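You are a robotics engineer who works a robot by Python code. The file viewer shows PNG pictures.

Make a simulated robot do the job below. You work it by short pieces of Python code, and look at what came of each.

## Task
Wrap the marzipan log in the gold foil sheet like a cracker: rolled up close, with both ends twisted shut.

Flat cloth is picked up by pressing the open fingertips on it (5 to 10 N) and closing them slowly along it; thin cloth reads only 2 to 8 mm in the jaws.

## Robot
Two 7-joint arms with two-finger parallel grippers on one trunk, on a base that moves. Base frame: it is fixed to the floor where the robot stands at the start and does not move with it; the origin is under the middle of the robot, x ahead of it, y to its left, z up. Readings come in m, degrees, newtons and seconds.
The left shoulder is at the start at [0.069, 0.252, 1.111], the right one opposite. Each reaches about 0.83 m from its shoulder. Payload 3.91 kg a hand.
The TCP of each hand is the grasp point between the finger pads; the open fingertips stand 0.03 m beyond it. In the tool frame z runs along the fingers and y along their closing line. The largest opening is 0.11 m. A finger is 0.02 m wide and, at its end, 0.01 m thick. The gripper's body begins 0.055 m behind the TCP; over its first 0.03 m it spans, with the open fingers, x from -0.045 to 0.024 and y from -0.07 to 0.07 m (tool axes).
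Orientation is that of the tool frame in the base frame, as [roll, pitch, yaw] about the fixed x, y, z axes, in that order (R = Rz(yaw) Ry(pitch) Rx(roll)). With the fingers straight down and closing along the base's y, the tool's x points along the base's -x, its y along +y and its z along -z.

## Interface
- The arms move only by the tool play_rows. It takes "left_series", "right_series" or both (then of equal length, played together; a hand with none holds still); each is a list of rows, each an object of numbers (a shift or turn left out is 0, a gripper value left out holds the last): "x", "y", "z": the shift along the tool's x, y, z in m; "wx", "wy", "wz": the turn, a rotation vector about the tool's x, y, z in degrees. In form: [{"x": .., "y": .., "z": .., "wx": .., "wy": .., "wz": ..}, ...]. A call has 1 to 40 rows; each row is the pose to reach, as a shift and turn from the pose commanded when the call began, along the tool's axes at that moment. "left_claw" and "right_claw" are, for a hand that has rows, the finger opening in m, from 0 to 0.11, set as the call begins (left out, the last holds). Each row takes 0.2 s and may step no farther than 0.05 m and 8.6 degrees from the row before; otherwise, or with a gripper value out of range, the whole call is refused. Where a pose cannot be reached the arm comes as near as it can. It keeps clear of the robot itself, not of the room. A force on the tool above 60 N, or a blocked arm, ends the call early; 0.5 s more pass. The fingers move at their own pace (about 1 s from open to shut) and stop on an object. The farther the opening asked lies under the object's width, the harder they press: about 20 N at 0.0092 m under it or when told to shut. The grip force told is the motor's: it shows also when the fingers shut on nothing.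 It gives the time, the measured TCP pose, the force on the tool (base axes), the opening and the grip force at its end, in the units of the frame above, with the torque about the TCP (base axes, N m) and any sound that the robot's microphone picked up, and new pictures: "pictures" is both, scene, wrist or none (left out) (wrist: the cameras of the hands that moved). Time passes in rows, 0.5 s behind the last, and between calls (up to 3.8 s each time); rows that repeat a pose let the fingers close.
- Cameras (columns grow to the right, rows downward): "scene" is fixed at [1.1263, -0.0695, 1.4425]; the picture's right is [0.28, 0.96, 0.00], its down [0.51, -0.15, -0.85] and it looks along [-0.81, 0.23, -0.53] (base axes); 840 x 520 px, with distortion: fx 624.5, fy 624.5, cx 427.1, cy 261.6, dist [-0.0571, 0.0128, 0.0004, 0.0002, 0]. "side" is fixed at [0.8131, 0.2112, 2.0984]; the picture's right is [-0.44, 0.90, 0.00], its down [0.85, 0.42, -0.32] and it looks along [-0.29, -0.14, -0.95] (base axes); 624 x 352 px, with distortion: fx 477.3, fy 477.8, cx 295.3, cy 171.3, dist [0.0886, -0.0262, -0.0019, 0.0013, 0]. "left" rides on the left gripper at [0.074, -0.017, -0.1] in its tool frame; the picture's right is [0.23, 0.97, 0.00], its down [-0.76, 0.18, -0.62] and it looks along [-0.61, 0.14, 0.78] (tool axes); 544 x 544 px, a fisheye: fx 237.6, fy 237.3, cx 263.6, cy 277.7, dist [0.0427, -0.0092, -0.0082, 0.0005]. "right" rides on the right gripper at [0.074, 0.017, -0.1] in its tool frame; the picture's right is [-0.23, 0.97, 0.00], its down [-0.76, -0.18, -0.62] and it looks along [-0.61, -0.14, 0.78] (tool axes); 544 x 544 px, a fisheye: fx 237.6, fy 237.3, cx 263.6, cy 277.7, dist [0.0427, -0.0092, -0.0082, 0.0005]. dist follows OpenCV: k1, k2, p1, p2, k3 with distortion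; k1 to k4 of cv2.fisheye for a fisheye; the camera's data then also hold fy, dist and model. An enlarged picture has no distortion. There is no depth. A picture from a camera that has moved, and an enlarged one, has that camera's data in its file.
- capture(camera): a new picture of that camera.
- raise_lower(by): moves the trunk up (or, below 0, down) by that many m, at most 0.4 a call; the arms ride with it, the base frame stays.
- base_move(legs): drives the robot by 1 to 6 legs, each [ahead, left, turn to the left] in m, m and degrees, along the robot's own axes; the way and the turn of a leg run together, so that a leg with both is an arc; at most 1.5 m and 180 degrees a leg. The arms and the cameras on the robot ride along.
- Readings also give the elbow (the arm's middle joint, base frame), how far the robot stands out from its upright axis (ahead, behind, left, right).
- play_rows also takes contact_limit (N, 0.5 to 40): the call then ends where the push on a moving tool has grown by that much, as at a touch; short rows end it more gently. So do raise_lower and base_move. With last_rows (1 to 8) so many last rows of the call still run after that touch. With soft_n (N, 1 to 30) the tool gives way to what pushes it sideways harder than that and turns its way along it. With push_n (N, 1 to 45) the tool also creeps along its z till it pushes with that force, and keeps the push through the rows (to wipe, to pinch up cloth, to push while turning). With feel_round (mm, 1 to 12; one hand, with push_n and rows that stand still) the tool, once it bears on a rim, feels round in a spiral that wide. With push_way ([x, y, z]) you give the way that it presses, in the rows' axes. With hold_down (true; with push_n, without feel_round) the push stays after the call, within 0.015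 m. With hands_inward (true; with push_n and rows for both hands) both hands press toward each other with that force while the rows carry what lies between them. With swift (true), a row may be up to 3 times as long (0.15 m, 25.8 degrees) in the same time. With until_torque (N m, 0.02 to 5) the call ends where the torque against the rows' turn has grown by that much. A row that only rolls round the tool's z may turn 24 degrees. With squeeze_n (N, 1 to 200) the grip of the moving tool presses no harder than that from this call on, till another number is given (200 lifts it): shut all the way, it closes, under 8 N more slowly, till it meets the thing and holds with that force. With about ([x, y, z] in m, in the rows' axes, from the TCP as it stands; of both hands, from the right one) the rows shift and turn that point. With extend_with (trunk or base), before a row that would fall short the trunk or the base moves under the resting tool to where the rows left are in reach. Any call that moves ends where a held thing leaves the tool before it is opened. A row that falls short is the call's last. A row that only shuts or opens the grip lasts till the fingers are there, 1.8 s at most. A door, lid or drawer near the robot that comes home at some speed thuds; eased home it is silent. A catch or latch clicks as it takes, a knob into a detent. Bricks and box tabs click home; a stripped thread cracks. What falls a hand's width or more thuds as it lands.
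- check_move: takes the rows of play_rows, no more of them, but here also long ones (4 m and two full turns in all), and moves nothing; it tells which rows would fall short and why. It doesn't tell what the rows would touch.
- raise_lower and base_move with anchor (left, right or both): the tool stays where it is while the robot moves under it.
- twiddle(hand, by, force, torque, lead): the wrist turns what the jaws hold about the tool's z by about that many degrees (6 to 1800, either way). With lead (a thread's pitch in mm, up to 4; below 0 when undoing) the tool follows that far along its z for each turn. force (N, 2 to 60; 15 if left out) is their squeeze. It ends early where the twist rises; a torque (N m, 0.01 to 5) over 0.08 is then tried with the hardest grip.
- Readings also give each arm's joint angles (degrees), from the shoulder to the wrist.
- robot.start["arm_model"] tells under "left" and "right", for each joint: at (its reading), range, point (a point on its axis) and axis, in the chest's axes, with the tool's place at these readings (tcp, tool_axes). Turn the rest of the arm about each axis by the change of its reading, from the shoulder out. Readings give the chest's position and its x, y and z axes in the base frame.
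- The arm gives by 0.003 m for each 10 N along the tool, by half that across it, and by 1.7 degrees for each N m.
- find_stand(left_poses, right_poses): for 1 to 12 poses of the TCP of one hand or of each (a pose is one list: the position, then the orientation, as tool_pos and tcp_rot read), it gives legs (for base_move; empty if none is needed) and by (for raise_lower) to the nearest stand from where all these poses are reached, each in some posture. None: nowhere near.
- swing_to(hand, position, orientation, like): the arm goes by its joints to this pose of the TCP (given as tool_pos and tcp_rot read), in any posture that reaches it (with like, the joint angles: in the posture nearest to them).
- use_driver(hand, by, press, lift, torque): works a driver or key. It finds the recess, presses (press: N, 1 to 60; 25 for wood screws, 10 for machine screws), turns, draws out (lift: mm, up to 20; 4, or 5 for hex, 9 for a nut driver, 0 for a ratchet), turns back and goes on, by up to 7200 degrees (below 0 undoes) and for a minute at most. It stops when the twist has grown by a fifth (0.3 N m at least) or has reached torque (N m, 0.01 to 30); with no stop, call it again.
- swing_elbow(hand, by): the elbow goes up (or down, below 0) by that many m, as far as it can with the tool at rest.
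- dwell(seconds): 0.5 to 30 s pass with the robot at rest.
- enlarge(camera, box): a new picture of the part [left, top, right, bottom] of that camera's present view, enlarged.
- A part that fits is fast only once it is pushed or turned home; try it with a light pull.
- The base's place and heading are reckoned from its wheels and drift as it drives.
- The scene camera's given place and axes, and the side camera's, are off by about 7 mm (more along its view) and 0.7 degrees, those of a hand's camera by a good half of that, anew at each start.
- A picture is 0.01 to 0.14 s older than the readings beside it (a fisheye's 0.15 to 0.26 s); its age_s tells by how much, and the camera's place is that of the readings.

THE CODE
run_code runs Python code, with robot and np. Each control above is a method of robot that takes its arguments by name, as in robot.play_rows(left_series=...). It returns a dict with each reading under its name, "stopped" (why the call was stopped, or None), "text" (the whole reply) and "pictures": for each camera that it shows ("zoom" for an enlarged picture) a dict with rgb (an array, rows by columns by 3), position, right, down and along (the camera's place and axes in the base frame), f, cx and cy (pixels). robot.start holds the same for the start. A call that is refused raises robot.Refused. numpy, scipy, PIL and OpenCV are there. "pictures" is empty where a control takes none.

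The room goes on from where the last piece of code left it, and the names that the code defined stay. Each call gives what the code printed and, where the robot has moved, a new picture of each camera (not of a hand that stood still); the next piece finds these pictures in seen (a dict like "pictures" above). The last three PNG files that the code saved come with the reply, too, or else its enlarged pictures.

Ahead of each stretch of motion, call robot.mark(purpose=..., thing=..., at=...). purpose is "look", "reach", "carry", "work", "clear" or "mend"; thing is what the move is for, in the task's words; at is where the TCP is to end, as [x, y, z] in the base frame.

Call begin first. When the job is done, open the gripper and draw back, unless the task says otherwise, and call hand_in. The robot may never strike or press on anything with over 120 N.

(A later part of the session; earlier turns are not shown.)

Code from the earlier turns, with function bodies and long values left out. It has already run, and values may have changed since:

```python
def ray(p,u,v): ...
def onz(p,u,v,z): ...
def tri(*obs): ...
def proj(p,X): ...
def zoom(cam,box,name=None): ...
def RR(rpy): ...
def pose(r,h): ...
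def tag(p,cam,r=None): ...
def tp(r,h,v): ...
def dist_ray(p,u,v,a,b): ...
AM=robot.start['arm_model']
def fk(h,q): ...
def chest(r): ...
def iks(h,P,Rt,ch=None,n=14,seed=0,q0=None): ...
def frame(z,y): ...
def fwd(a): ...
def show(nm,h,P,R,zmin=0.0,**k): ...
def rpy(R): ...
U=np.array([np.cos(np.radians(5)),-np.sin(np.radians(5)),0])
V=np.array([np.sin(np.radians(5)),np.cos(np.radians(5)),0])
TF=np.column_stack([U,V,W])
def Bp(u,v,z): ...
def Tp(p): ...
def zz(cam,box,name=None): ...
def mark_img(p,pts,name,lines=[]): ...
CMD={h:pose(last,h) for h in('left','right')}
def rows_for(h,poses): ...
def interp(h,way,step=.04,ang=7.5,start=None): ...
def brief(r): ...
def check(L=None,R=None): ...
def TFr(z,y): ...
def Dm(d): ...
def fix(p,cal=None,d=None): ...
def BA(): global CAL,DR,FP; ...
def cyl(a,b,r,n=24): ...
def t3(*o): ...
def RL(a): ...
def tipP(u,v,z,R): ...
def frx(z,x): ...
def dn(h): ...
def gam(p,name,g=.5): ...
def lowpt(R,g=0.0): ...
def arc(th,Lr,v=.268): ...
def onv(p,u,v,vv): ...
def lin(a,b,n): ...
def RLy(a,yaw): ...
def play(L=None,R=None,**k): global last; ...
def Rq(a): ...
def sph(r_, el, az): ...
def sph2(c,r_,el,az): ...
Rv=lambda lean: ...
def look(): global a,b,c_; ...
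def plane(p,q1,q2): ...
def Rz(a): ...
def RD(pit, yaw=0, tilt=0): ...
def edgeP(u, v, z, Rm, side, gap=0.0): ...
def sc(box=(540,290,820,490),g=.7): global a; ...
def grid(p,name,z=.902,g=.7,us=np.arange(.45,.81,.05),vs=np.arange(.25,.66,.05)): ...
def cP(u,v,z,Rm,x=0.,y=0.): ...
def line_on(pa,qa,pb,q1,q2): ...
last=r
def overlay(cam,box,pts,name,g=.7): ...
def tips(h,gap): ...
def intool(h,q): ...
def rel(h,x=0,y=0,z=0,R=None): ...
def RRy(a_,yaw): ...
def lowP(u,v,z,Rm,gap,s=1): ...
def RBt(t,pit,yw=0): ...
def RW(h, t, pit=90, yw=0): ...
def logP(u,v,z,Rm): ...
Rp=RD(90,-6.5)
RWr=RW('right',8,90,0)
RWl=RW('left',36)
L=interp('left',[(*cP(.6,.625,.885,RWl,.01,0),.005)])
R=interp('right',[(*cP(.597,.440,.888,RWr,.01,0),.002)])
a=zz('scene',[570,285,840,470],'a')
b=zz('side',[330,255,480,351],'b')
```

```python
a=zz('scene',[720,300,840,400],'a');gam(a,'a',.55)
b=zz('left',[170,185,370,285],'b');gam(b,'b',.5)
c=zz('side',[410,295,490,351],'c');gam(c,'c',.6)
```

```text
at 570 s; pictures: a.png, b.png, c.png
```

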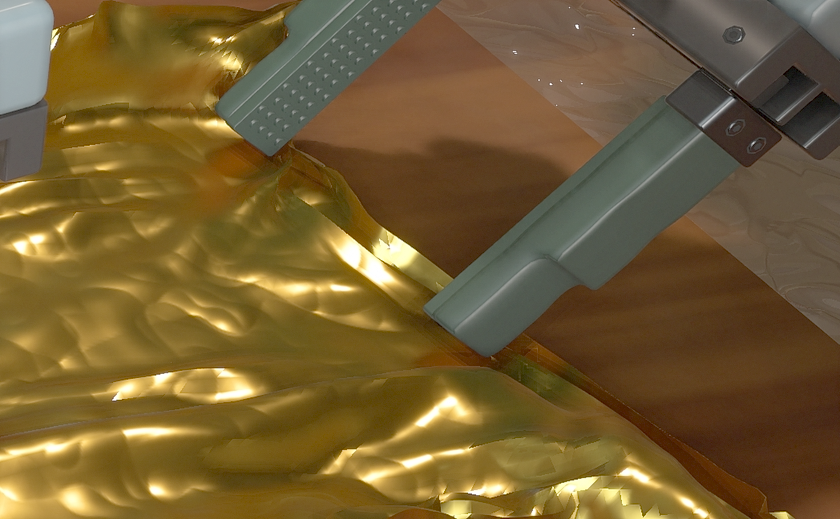

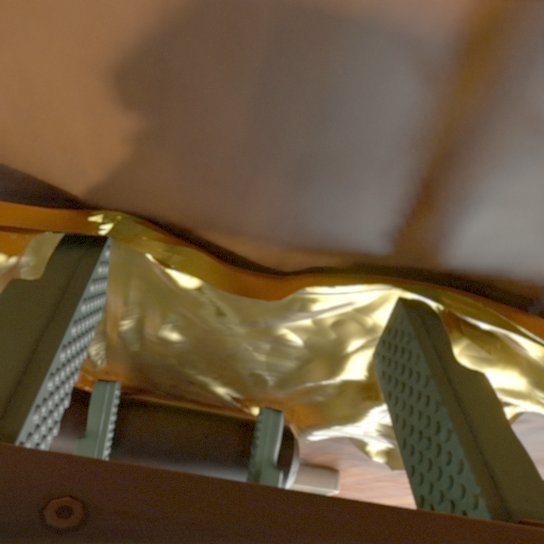

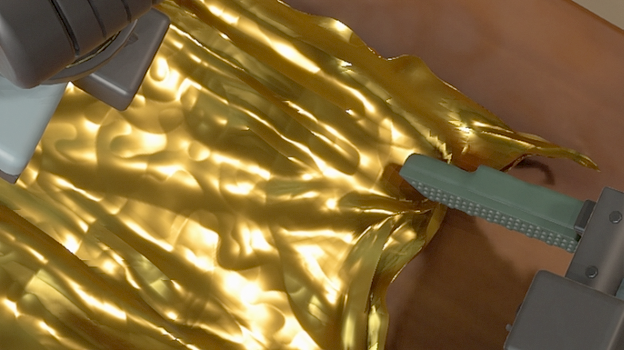

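```python
print(Tp(tp(last,'left',[.01,0,.03])))
robot.mark(purpose='work',thing='gold foil sheet (open the Z-fold at its left edge)',at=list(cP(.6,.65,.893,RWl,.01,0)[0]))
L=interp('left',[(*cP(.6,.606,.893,RWl,.01,0),.012),(*cP(.6,.607,.907,RWl,.01,0),.008),(*cP(.6,.617,.906,RWl,.01,0),.005),(*cP(.6,.618,.892,RWl,.01,0),.005),(*cP(.6,.645,.892,RWl,.01,0),.005)])
R=interp('right',[(*cP(.597,.441,.891,RWr,.01,0),.002)])
play(L,R)
a=zz('scene',[570,285,840,470],'a');grid(a,'a')
b=zz('left',[100,165,450,320],'b');gam(b,'b',.5)
c=zz('side',[380,275,500,351],'c');gam(c,'c',.6)
```

```text
[0.6    0.6077 0.9013]
t 573.3 stopped None
left uvz [0.6009 0.6535 0.9304] z [ 0.  -0.6 -0.8] y [ 1.   -0.    0.01] F [-0.2 -3.7 11.5] M [-0.25  0.03  0.04] gap 0.072 0.1 q [94.1, 48.9, -107.0, 86.5, 124.2, -48.6, -72.2]
right uvz [0.5976 0.4486 0.9314] z [ 0.    0.15 -0.99] y [-1. -0. -0.] F [ 0.   5.7 24.8] M [ 0.06  0.28 -0.08] gap 0.0716 0.1 q [79.2, 9.8, -78.2, 75.9, -109.4, 83.8, 153.1]
  > left joints allow a turn about the tool's z of: [100.0, -270.0]
  > right joints allow a turn about the tool's z of: [20.0, -320.0]
at 577 s; pictures: scene, left, side, a.png, b.png, c.png
```

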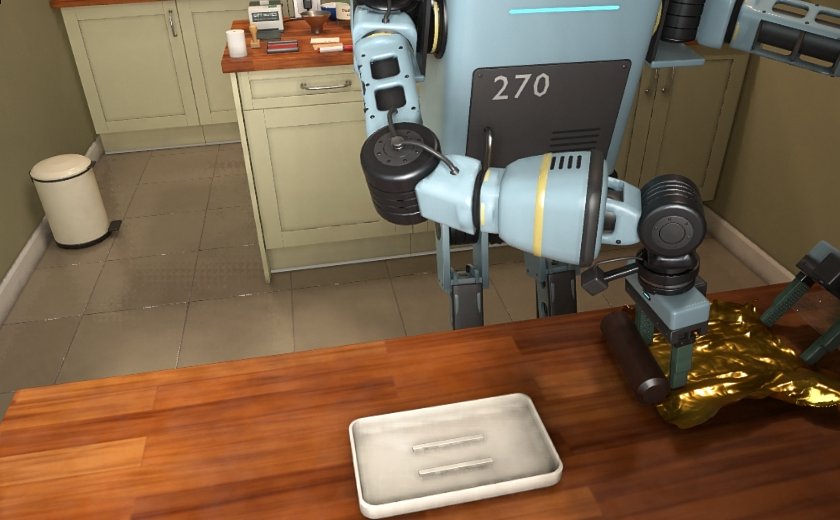

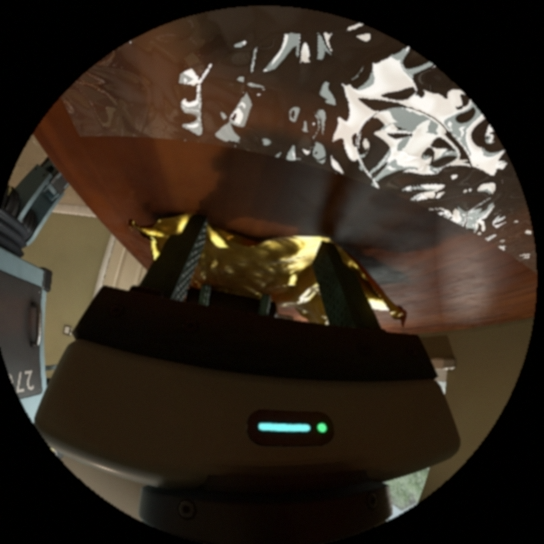

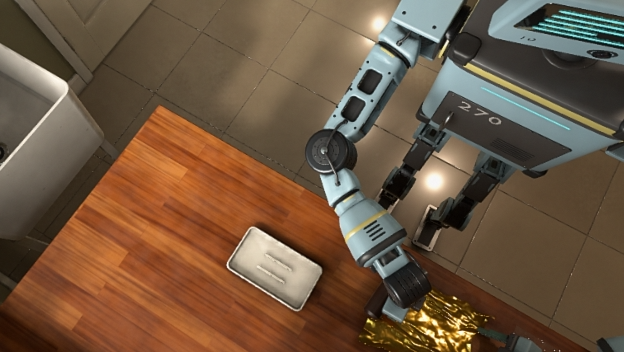

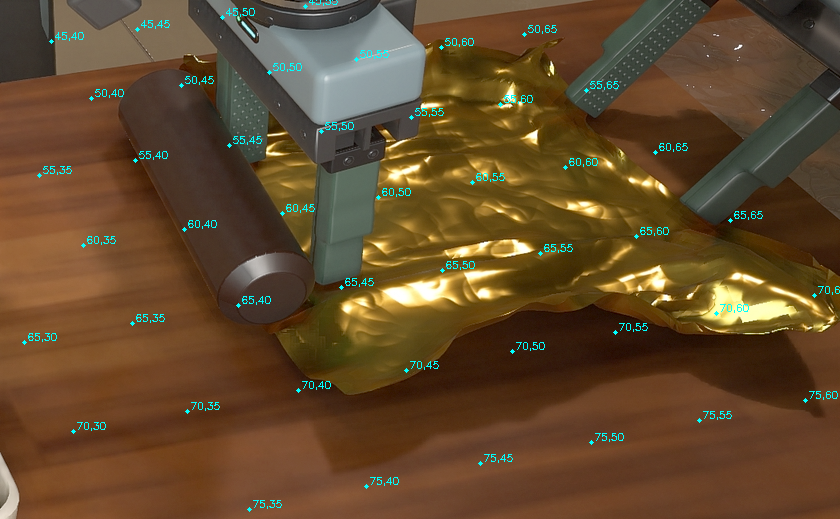

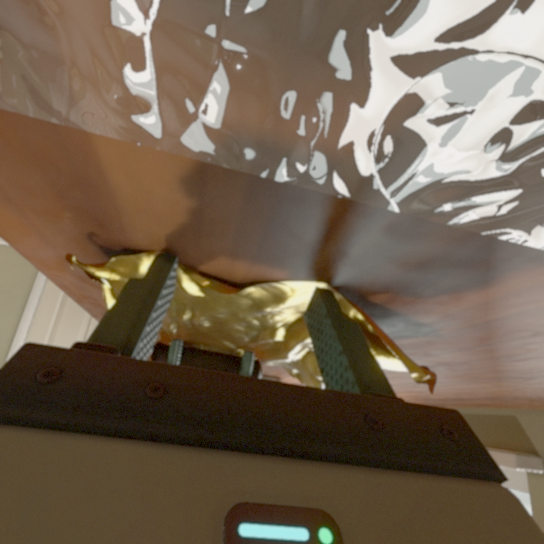

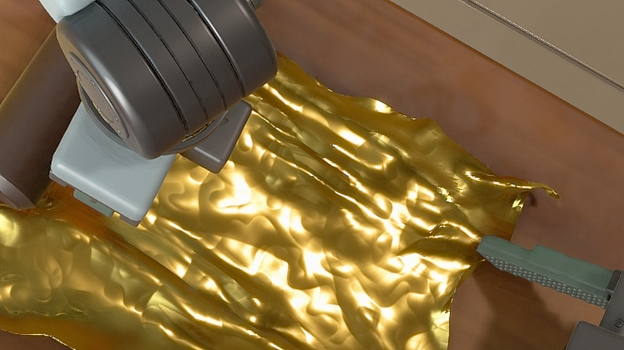

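```python
L=interp('left',[(*cP(.6,.675,.891,RWl,.01,0),.005)])
play(L,None,contact_limit=10)
print(Tp(tp(last,'left',[.01,0,.03])))
a=zz('scene',[570,285,840,470],'a');grid(a,'a')
b=zz('left',[100,165,450,320],'b');gam(b,'b',.5)
c=zz('side',[380,275,500,351],'c');gam(c,'c',.6)
```

```text
t 578.8 stopped stopped in row 5 (left hand): the force on the tool changed by as much as was asked; the commanded pose now lies on the row's line, as far along as the tool got
left uvz [0.6038 0.6663 0.9316] z [ 0.  -0.6 -0.8] y [ 1.   -0.    0.01] F [-0.1 -0.4  0.4] M [-0.    0.02  0.  ] gap 0.0721 0.0 q [94.6, 50.2, -107.3, 86.0, 125.8, -49.5, -74.7]
right uvz [0.5985 0.4501 0.9337] z [ 0.    0.16 -0.99] y [-1.   -0.   -0.01] F [ 0.4  0.  -0.7] M [-0.02  0.01  0.  ] gap 0.0717 0.0 q [79.4, 9.9, -78.1, 76.4, -109.5, 83.8, 153.4]
  > left joints allow a turn about the tool's z of: [100.0, -270.0]
  > stopped in row 5 (left hand): the force on the tool changed by as much as was asked; the commanded pose now lies on the row's line, as far along as the tool got
[0.6041 0.6561 0.9016]
at 579 s; pictures: scene, left, side, a.png, b.png, c.png
```

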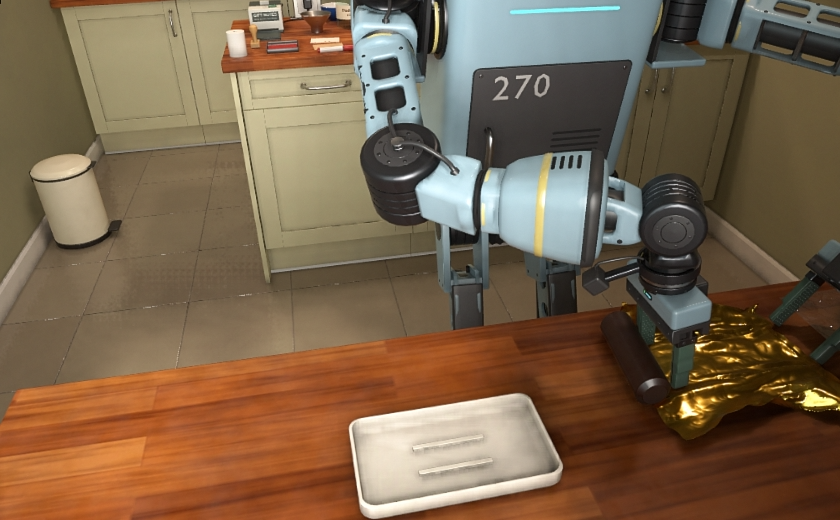

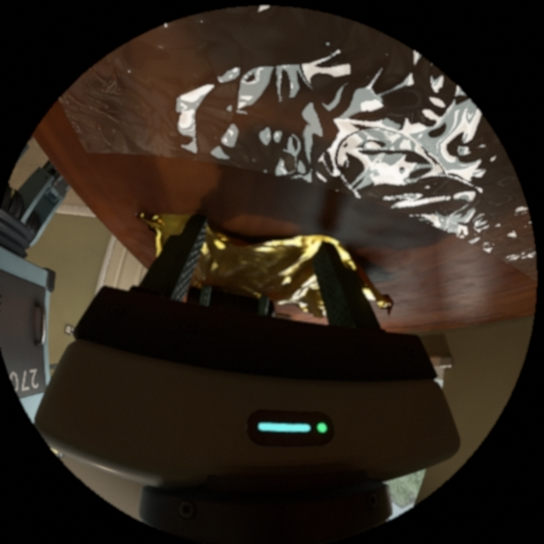

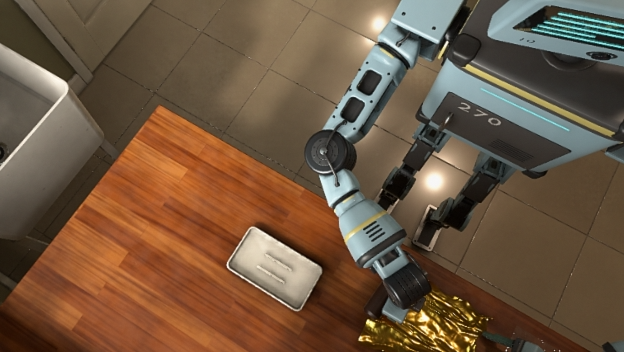

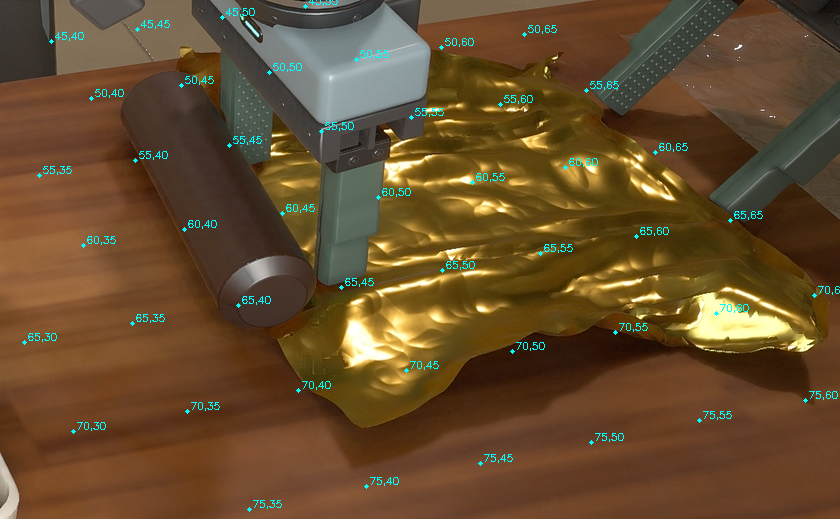

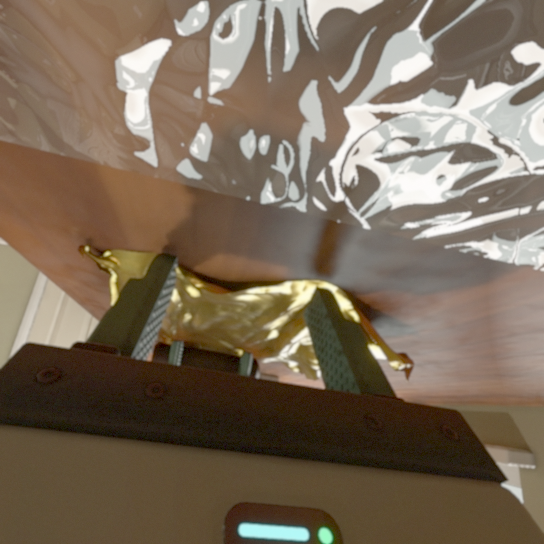

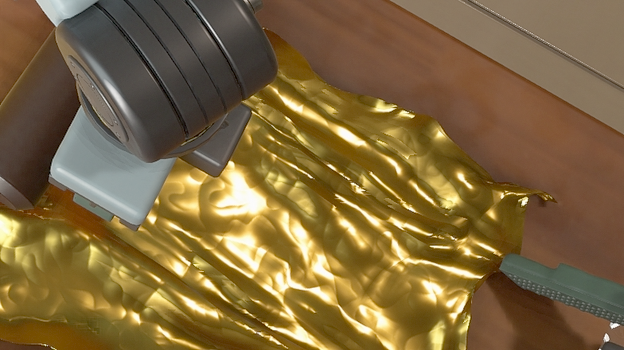

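```python
CMD['right']=pose(last,'right');CMD['left']=pose(last,'left')
a=zz('scene',[570,300,720,440],'a')
e_far=Tp(onz(fix(a),*np.array(proj(fix(a),Bp(.662,.41,.922))).ravel(),.922))
grid(a,'b',z=.922,us=np.arange(.52,.70,.02),vs=np.array([.39,.41,.43]))
c=zz('right',[80,130,440,290],'c');grid(c,'c',z=.922,us=np.arange(.52,.70,.02),vs=np.array([.39,.41,.43]))
import os
os.remove('a.png')
```

```text
at 579 s; pictures: b.png, c.png
```

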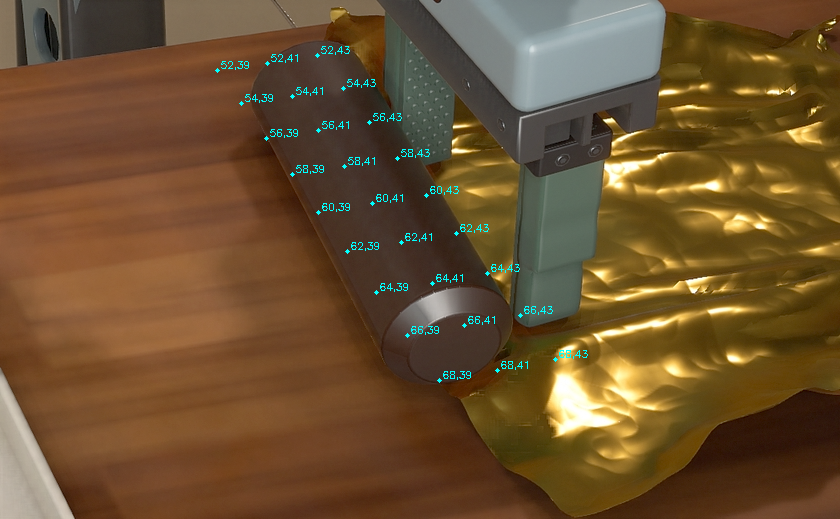

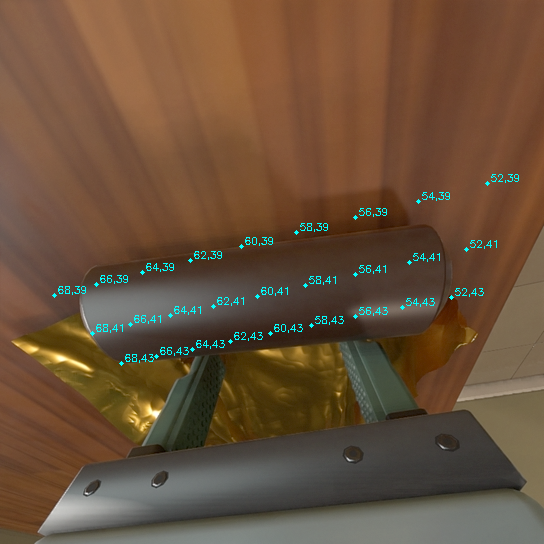

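```python
Rp=RD(90,-5)
robot.mark(purpose='reach',thing='marzipan log',at=list(Bp(.598,.41,.941)))
R=interp('right',[(*cP(.598,.445,.957,RWr,.01,0),.02),(Bp(.598,.41,.99),Rp),(Bp(.598,.41,.941),Rp,.012)],ang=8.2)
RLd=RD(62,-12)
L=interp('left',[(*cP(.604,.66,.94,RWl,.01,0),.015),(*tipP(.56,.64,.99,RLd),.02)],ang=6.5)
print(len(R),len(L),robot.check_move(left_series=rows_for('left',L))['text'][:300],robot.check_move(right_series=rows_for('right',R))['text'][:300])
play(L,R,right_claw=.064,left_claw=.11)
robot.mark(purpose='carry',thing='marzipan log',at=list(Bp(.62,.37,1.0)))
Rh=RD(90,-40)
R=[CMD['right']]*5+interp('right',[(Bp(.598,.41,.965),Rp,.012),(Bp(.62,.36,1.0),Rh,.02)])
play(None,R,right_claw=0)
a=zz('scene',[570,285,840,470],'a');grid(a,'a')
b=zz('side',[340,260,500,351],'b');grid(b,'b')
```

```text
19 21 every row is in reach every row is in reach
t 584.5 stopped None
left uvz [0.5447 0.6432 1.0151] z [ 0.46 -0.1  -0.88] y [-0.21 -0.98 -0.  ] F [-0.9 -0.3 -0.4] M [0.01 0.02 0.02] gap 0.1101 0.0 q [117.2, 51.0, -119.7, 127.7, 58.1, -59.9, -104.9]
right uvz [0.5977 0.4103 0.941 ] z [-0.   -0.01 -1.  ] y [-0.09 -1.    0.01] F [0.9 0.4 0.4] M [-0.    0.02  0.01] gap 0.0636 0.1 q [86.0, 12.5, -85.9, 78.7, -105.4, 87.9, 71.2]
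  > left joints allow a turn about the tool's z of: [80.0, -330.0]
  > right joints allow a turn about the tool's z of: [120.0, -240.0]
t 587.8 stopped None
left uvz [0.5448 0.6431 1.0149] z [ 0.46 -0.1  -0.88] y [-0.21 -0.98  0.  ] F [0.1 0.1 0. ] M [ 0.    0.   -0.02] gap 0.1101 0.1 q [117.2, 51.0, -119.7, 127.7, 58.1, -59.9, -104.9]
right uvz [0.6198 0.3601 1.0003] z [-0. -0. -1.] y [-0.64 -0.76  0.  ] F [-0.4 -0.4 -3. ] M [-0.03 -0.01  0.  ] gap 0.0396 20.0 q [89.4, 18.7, -79.9, 81.2, -102.6, 94.2, 101.1]
  > right joints allow a turn about the tool's z of: [70.0, -270.0]
at 588 s; pictures: scene, right, left, side, a.png, b.png
```

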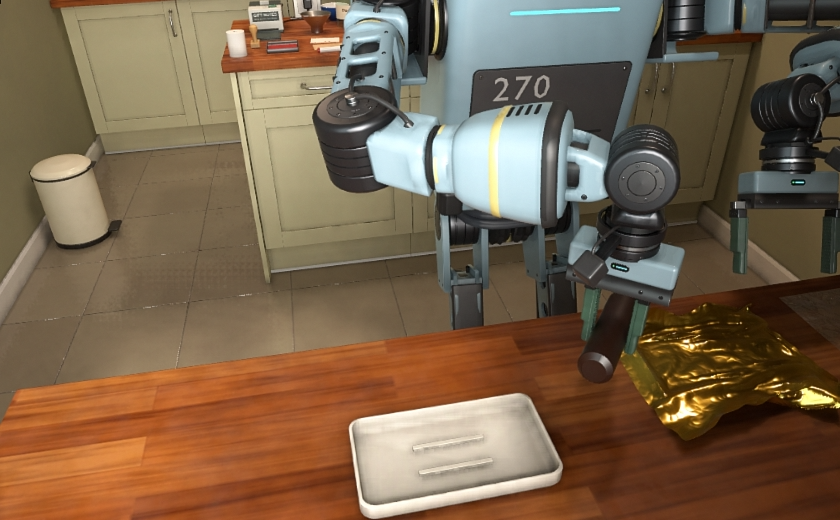

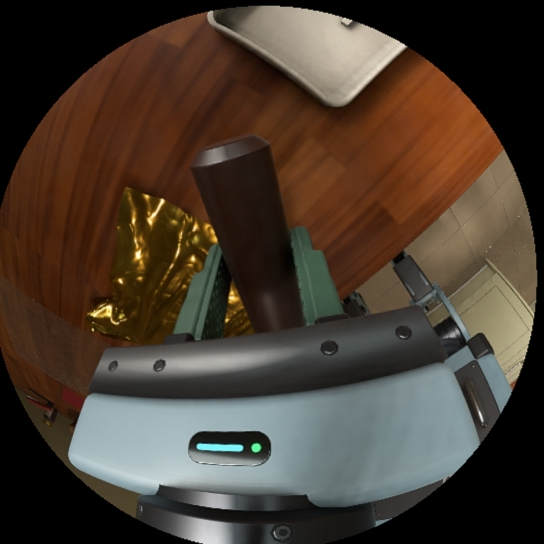

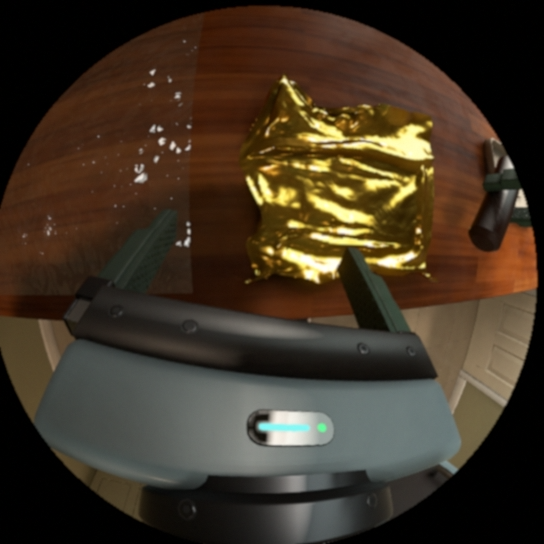

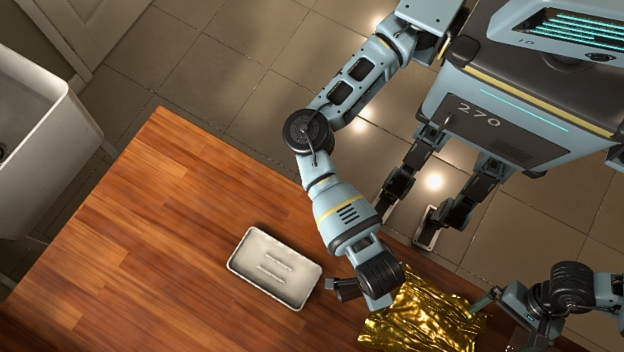

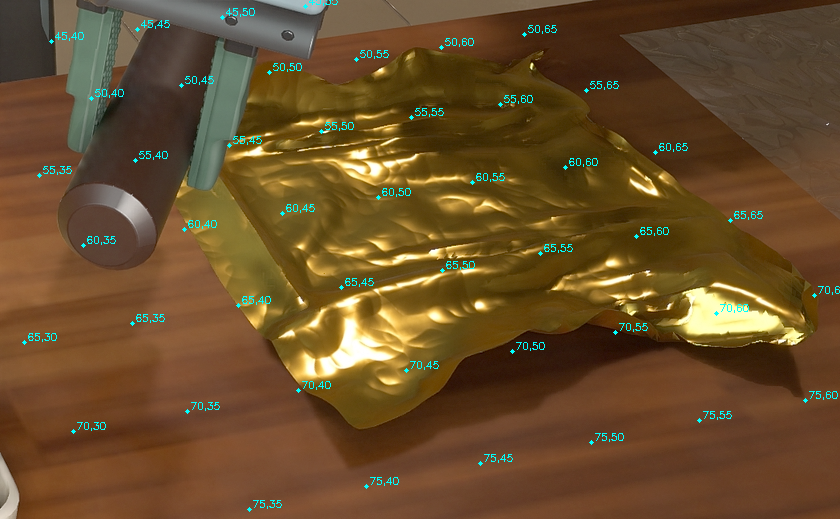

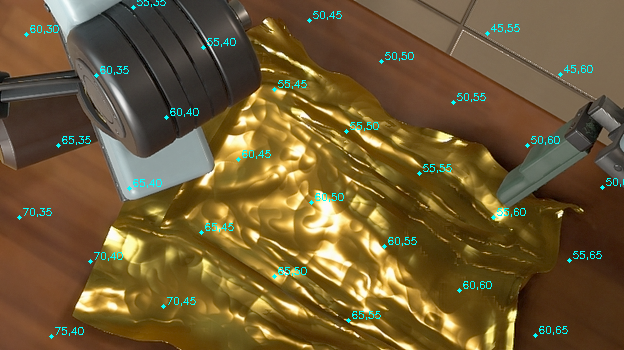

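```python
c=zz('left',[225,55,455,305],'c');grid(c,'c',z=.905,us=np.arange(.5,.76,.05),vs=np.arange(.4,.66,.05))
dlog=.019
RLp=RD(75,0)
for u,v,pit in((.685,.52,90),(.675,.51,86),(.67,.52,86)):
    R=interp('right',[logP(u,v,.96,RRy(pit,0)),logP(u,v,.918,RRy(pit,0))])
    print(u,v,pit,robot.check_move(right_series=rows_for('right',R))['text'][:250])
L=interp('left',[tipP(.533,.525,.95,RLp),tipP(.533,.525,.895,RLp),tipP(.49,.525,.895,RLp)])
print(robot.check_move(left_series=rows_for('left',L))['text'][:250])
print(AM['left'][3] if isinstance(AM['left'],list) else [ (j['range']) for j in AM['left']['joints']])
```

```text
0.685 0.52 90 right hand would fall short: row 7, 8, 9 (row 7: the arm is stretched; short by 0.022 m and 6.0 degrees; the last pose is in reach with the trunk moved by -0.05 m; with extend_with the robot looks for a place from which the rows are in reach)
0.675 0.51 86 every row is in reach
0.67 0.52 86 right hand would fall short: row 9 (row 9: the arm would meet the robot's body; short by 0.011 m and 0.0 degrees; the last pose is in reach with the trunk moved by -0.1 m; with extend_with the robot looks for a place from which the rows are in reach)
every row is in reach
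Traceback (most recent call last):
  File "code235", line 9, in <module>
    print(AM['left'][3] if isinstance(AM['left'],list) else [ (j['range']) for j in AM['left']['joints']])
                                                                                    ~~~~~~~~~~^^^^^^^^^^
KeyError: 'joints'
at 588 s; pictures: scene, side, c.png
```

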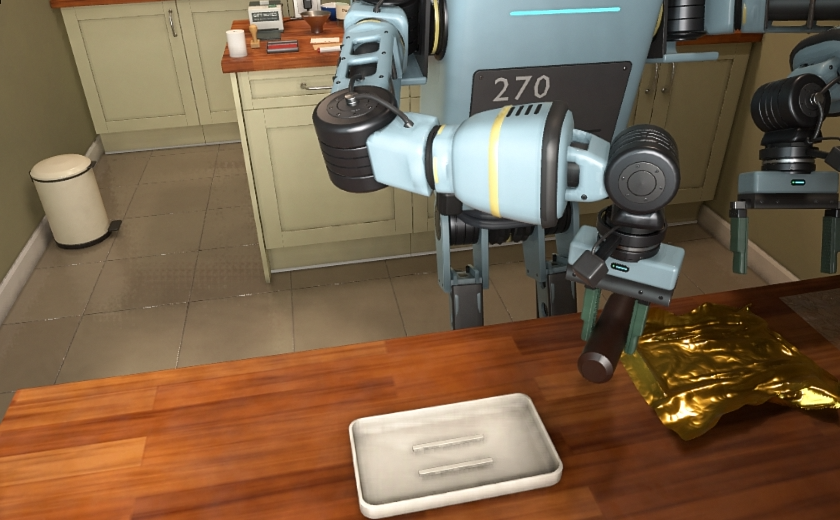

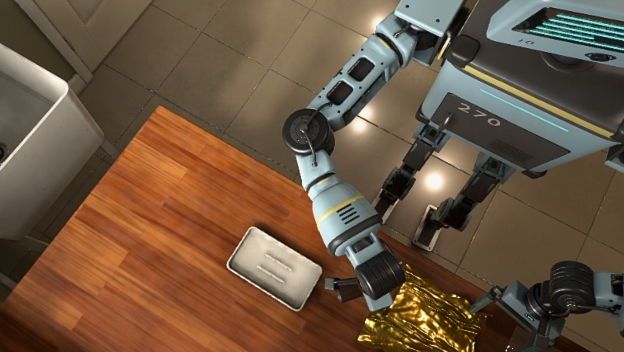

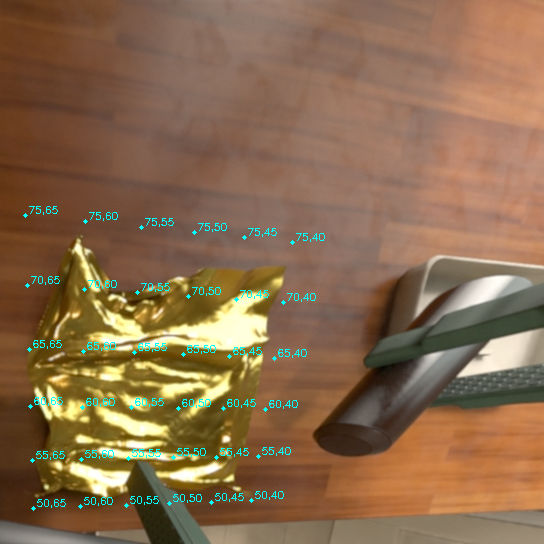

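```python
R9=RRy(88,0)
robot.mark(purpose='reach',thing='gold foil sheet (near edge)',at=list(cP(.528,.465,.893,RLp,-.01,0)[0]))
L=interp('left',[(*cP(.53,.535,.94,RLp,-.01,0),.025),(*cP(.528,.525,.893,RLp,-.01,0),.009),(*cP(.528,.465,.893,RLp,-.01,0),.012)])
R=interp('right',[(*logP(.66,.40,.985,R9),.012),(*logP(.663,.46,.975,R9),.008)])
print(len(L),len(R),robot.check_move(left_series=rows_for('left',L+[L[-1]]*(len(R)-len(L))),right_series=rows_for('right',R+[R[-1]]*(len(L)-len(R))))['text'][:400])
```

```text
16 15 every row is in reach
at 588 s; pictures: scene, side
```

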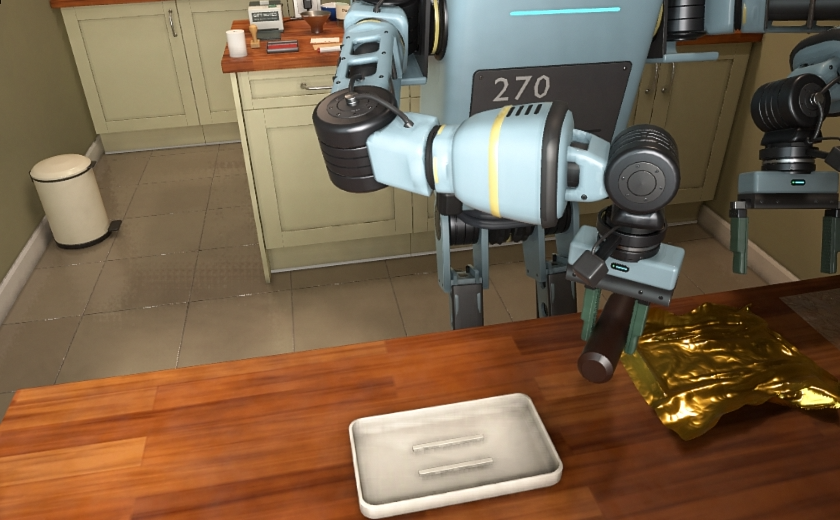

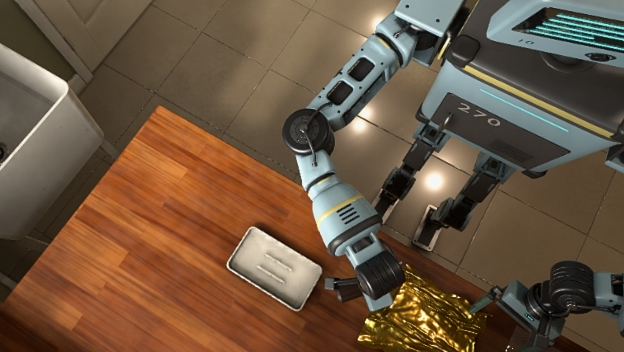

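```python
RLp=RD(65,0)
L=interp('left',[(*cP(.53,.535,.94,RLp,-.01,0),.025),(*cP(.528,.525,.893,RLp,-.01,0),.009),(*cP(.528,.465,.893,RLp,-.01,0),.012)])
R=interp('right',[(*logP(.67,.40,.985,R9),.012),(*logP(.668,.46,.965,R9),.008)])
t=robot.check_move(left_series=rows_for('left',L+[L[-1]]*(len(R)-len(L))),right_series=rows_for('right',R+[R[-1]]*(len(L)-len(R))))['text'];print(t[:300])
if t.startswith('every'):
    play(L,R)
    a=zz('scene',[540,285,840,470],'a');grid(a,'a')
```

```text
every row is in reach
t 592.2 stopped None
left uvz [0.5224 0.4641 0.9317] z [ 0.43  0.   -0.9 ] y [ 0.01 -1.   -0.  ] F [ 0.   5.3 23.3] M [-0.01 -0.11 -0.02] gap 0.1099 0.0 q [100.0, 15.0, -113.6, 111.1, 53.0, -74.2, -72.7]
right uvz [0.6659 0.4605 0.9851] z [ 0.03 -0.   -1.  ] y [-1.   -0.   -0.03] F [-0.1 -0.  -2.7] M [-0.01 -0.02  0.01] gap 0.0396 19.8 q [89.2, -3.3, -78.8, 50.3, -108.6, 90.1, 142.3]
  > left joints allow a turn about the tool's z of: [120.0, -320.0]
  > right joints allow a turn about the tool's z of: [30.0, -310.0]
at 592 s; pictures: scene, right, left, side, a.png
```

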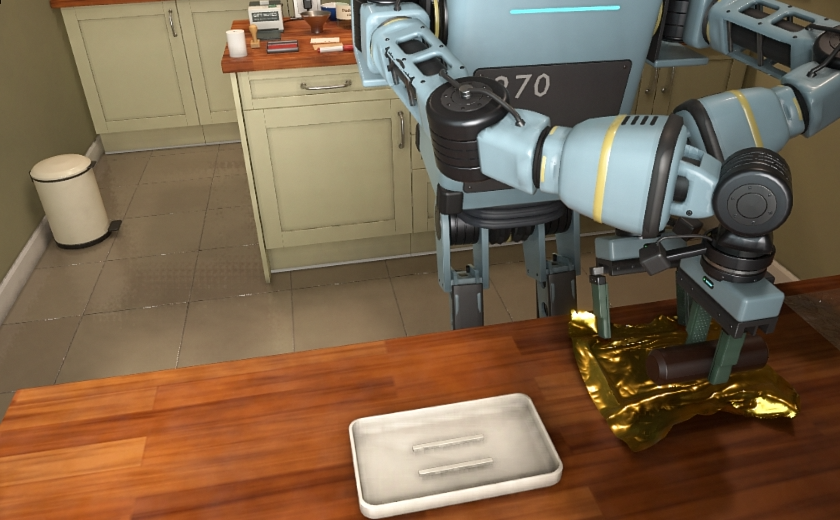

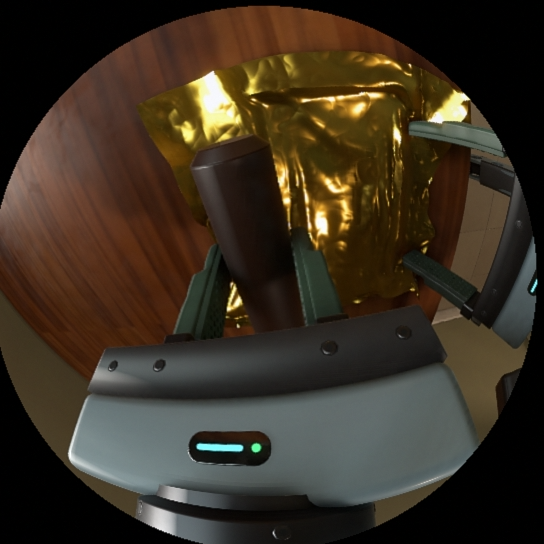

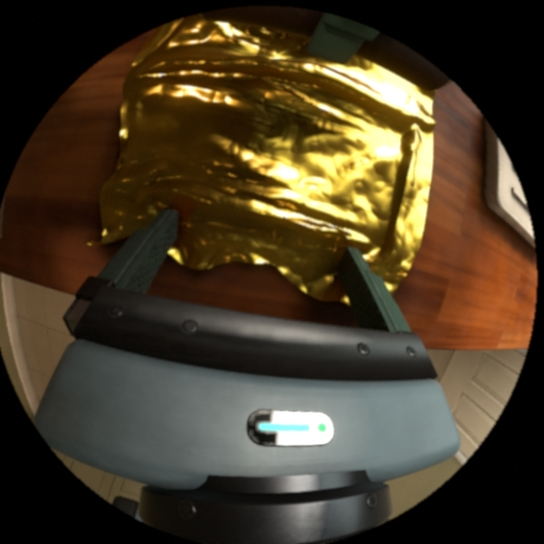

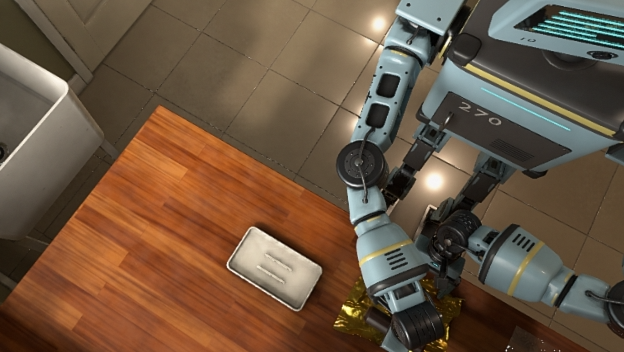

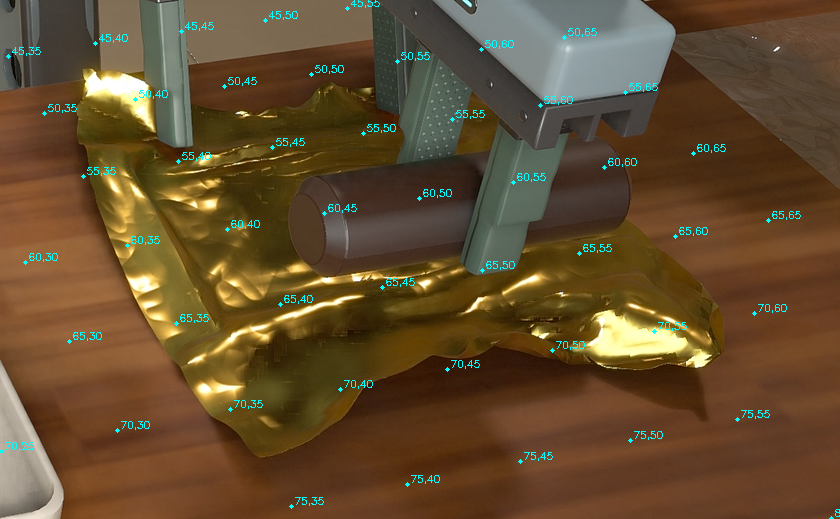

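```python
robot.mark(purpose='work',thing='gold foil sheet (draw its pleats open)',at=list(cP(.486,.465,.896,RLp,-.01,0)[0]))
R=interp('right',[(*logP(.67,.462,.92,R9),.01)])
n=len(R)
L=interp('left',[(*cP(.528,.465,.896,RLp,-.01,0),.003)]);L=L+[L[-1]]*(n-len(L))
L+=interp('left',[(*cP(.486,.465,.896,RLp,-.01,0),.006)],start=L[-1])
R+=[R[-1]]*4+interp('right',[(*logP(.70,.462,.92,RRy(86,0)),.006)],start=R[-1])
t=robot.check_move(left_series=rows_for('left',L+[L[-1]]*(len(R)-len(L))),right_series=rows_for('right',R+[R[-1]]*(len(L)-len(R))))['text'];print(t[:300])
if t.startswith('every'):
    play(L,R)
    a=zz('scene',[540,285,840,470],'a');grid(a,'a')
```

```text
every row is in reach
t 595.6 stopped None
left uvz [0.483  0.4637 0.9317] z [ 0.44  0.   -0.9 ] y [ 0. -1.  0.] F [ 5.6  1.2 15.8] M [-0.02 -0.22  0.03] gap 0.1099 0.0 q [100.0, 14.1, -114.6, 118.1, 50.9, -78.2, -65.6]
right uvz [0.6988 0.4616 0.9413] z [ 0.06 -0.   -1.  ] y [-1.   -0.   -0.06] F [-0.8 -0.7  2.5] M [0.11 0.08 0.01] gap 0.0396 19.8 q [87.7, -11.7, -80.3, 29.9, -110.3, 81.6, 131.5]
  > left joints allow a turn about the tool's z of: [130.0, -310.0]
  > right joints allow a turn about the tool's z of: [40.0, -300.0]
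at 596 s; pictures: scene, right, left, side, a.png
```

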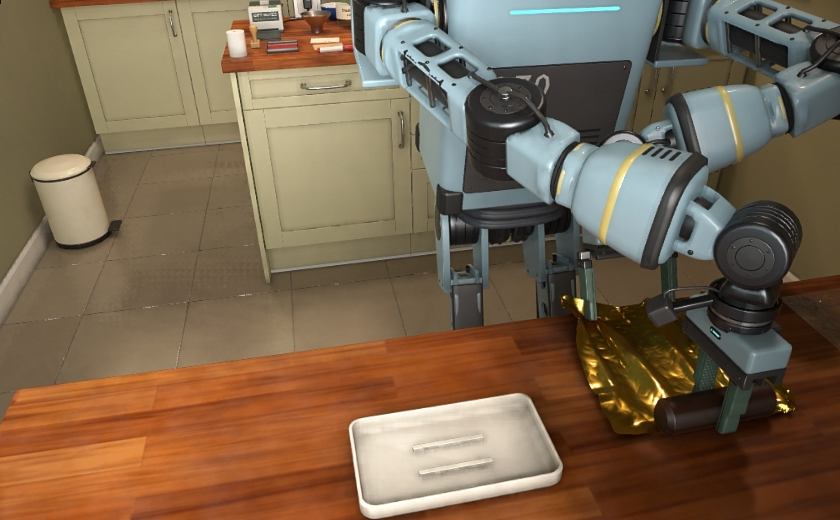

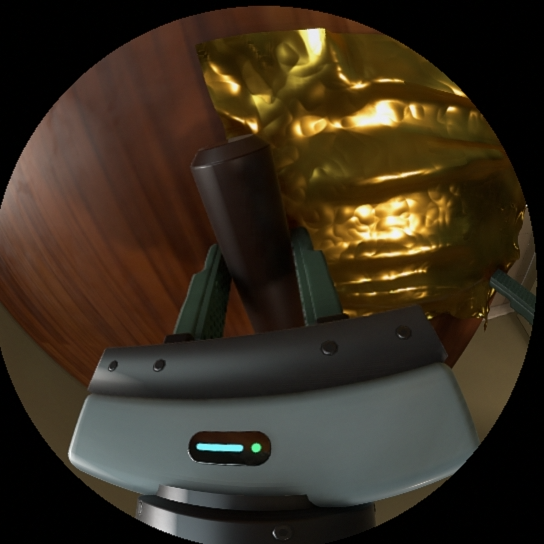

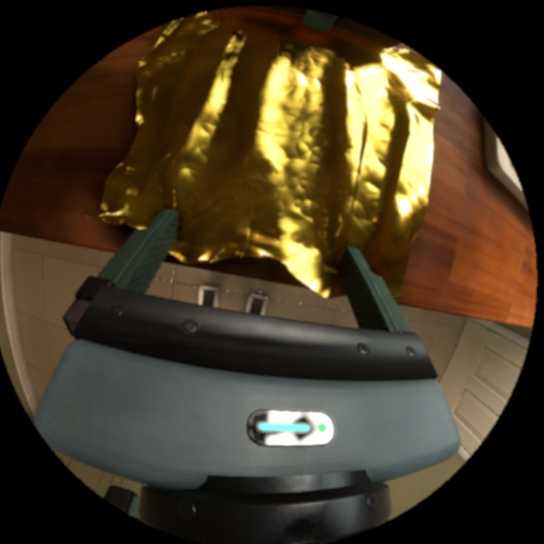

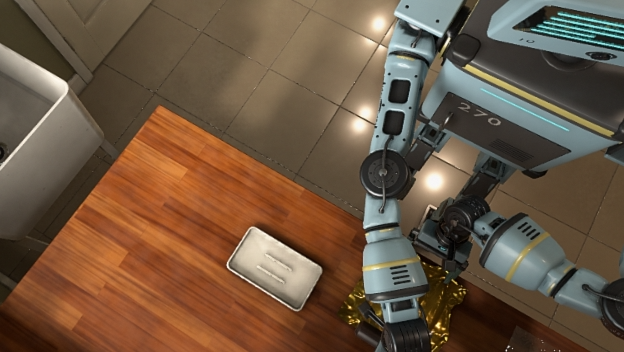

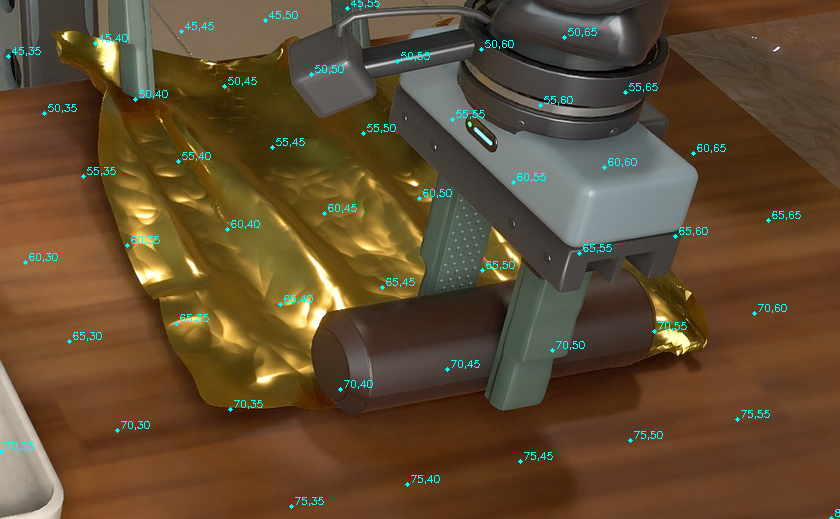

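```python
cs,cRs=chest(robot.start);print(cs,cRs)
cn,cRn=chest(last)
def stance(du,dv,low):
    if low: 
        return (Bp(*(Tp(np.array([*last['robot x, y, heading'][:2],0]))+np.array([du+cs[0],dv,cs[2]]))),TF@cRs)
    return (cn+U*du+V*dv,cRn)
for du,dv,low in[(-.2,0,0),(-.22,0,1),(-.17,0,0)]:
    ch=stance(du,dv,low);print('stance',du,dv,low,Tp(ch[0]))
    for nm,h,P in[('scoop','left',tipP(.45,.46,.88,RD(20))),('roll','left',tipP(.62,.46,.95,RD(15))),('hold','right',tipP(.505,.46,.94,RRy(90,0)))]:
        o=iks(h,P[0],P[1],ch=ch,n=6)
        print(' ',nm,[(np.round(x[0]).astype(int).tolist(),np.round(Tp(x[1]),2).tolist(),round(x[2])) for x in o])
```

```text
[ 0.0521 -0.0005  1.1216] [[ 0.8749  0.      0.4843]
 [ 0.      1.      0.    ]
 [-0.4843  0.      0.8749]]
stance -0.2 0 0 [-0.0926  0.4373  1.2465]
  scoop [([100, -7, -146, 93, -164, 81, 146], [0.25, 0.63, 1.21], 0), ([25, 1, -44, 93, 135, 54, 59], [0.02, 0.67, 0.92], 24), ([43, 13, -69, 93, -34, -70, -101], [0.11, 0.74, 0.97], 36)]
  roll [([59, 1, -58, 61, -30, -49, -104], [0.18, 0.67, 1.03], 24), ([100, -6, -142, 61, -164, 55, 134], [0.26, 0.64, 1.21], 0), ([50, -8, -35, 61, 138, 40, 60], [0.15, 0.63, 1.0], 15)]
  hold []
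stance -0.22 0 1 [-0.0588  0.4356  1.1216]
  scoop [([62, 12, -61, 115, -27, -86, -120], [0.15, 0.73, 0.84], 29), ([124, 9, -124, 115, -164, 93, 126], [0.29, 0.71, 1.13], 0), ([42, -4, -42, 115, 142, 71, 37], [0.06, 0.65, 0.8], 19)]
  roll [([125, 9, -118, 85, -164, 67, 112], [0.29, 0.72, 1.14], 0), ([70, -5, -35, 85, 153, 60, 42], [0.19, 0.64, 0.88], 11), ([88, 10, -65, 85, -11, -69, -111], [0.25, 0.72, 0.95], 33)]
  hold [([127, -5, -98, 45, -78, 90, 140], [0.28, 0.24, 1.15], 18), ([124, -5, -91, 45, 95, -93, -40], [0.29, 0.24, 1.14], 18)]
stance -0.17 0 0 [-0.0626  0.4373  1.2465]
  scoop [([100, -7, -146, 98, -164, 86, 147], [0.28, 0.63, 1.21], 0), ([22, 3, -47, 98, 133, 57, 60], [0.03, 0.68, 0.92], 26), ([36, 13, -65, 98, -38, -70, -105], [0.11, 0.74, 0.95], 36)]
  roll [([55, 4, -58, 70, -31, -54, -106], [0.2, 0.69, 1.01], 27), ([103, -5, -143, 70, -164, 61, 137], [0.29, 0.64, 1.23], 0), ([44, -8, -33, 70, 138, 43, 55], [0.15, 0.63, 0.98], 15), ([65, 8, -74, 70, -22, -59, -94], [0.23, 0.71, 1.05], 31)]
  hold [([91, -6, -84, 42, -102, 87, 138], [0.28, 0.25, 1.18], 17), ([86, -7, -71, 42, 64, -92, -44], [0.27, 0.26, 1.16], 16)]
at 596 s; pictures: none, as the robot has not moved
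```

```python
R9=RRy(90,0)
robot.mark(purpose='carry',thing='marzipan log (to the near part of the foil)',at=list(logP(.535,.465,.975,R9)[0]))
L=interp('left',[(*cP(.486,.465,.92,RLp,-.01,0),.012),(*cP(.48,.465,.96,RLp,-.01,0),.02)])
R=interp('right',[(*logP(.698,.462,.945,RRy(86,0)),.012),(*logP(.69,.463,.975,RRy(87,0)),.02)])
play(L,R)
last=robot.base_move(legs=[[-.17,0,0]]);brief(last);print(last['robot x, y, heading'])
CMD['right']=pose(last,'right');CMD['left']=pose(last,'left')
a=zz('scene',[540,270,820,450],'a');grid(a,'a',vs=np.arange(.3,.66,.05))
b=zz('side',[330,235,480,351],'b');grid(b,'b',vs=np.arange(.3,.66,.05))
c=zz('left',[110,10,440,260],'c');grid(c,'c',vs=np.arange(.3,.66,.05))
```

```text
t 597.7 stopped None
left uvz [0.4761 0.4634 0.99  ] z [ 0.42  0.   -0.91] y [-0. -1. -0.] F [ 0.4 -0.2 -0.2] M [-0.02 -0.   -0.02] gap 0.11 0.0 q [105.8, 15.6, -109.0, 122.8, 59.6, -81.8, -67.1]
right uvz [0.6883 0.4613 0.9952] z [ 0.05 -0.   -1.  ] y [-1.    0.   -0.05] F [-0.4 -0.7 -2.3] M [-0.01 -0.04  0.  ] gap 0.0396 19.8 q [91.5, -7.3, -78.6, 41.0, -108.2, 88.7, 137.2]
  > left joints allow a turn about the tool's z of: [120.0, -270.0]
  > right joints allow a turn about the tool's z of: [30.0, -310.0]
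t 599.8 stopped None
left uvz [0.305  0.4628 0.9876] z [ 0.42  0.   -0.91] y [-0. -1. -0.] F [ 0.2 -0.2 -0.2] M [0.02 0.   0.  ] gap 0.11 0.1 q [105.8, 15.6, -109.0, 122.8, 59.5, -81.8, -67.1]
right uvz [0.5186 0.4631 0.9937] z [ 0.05 -0.   -1.  ] y [-1.   -0.   -0.05] F [ 0.5  0.9 -3. ] M [0.01 0.05 0.  ] gap 0.0396 19.9 q [91.4, -7.2, -78.8, 41.3, -108.4, 88.6, 137.5]
[-0.0233, 0.4398, -5.2]
at 600 s; pictures: scene, right, left, side, a.png, b.png, c.png
```

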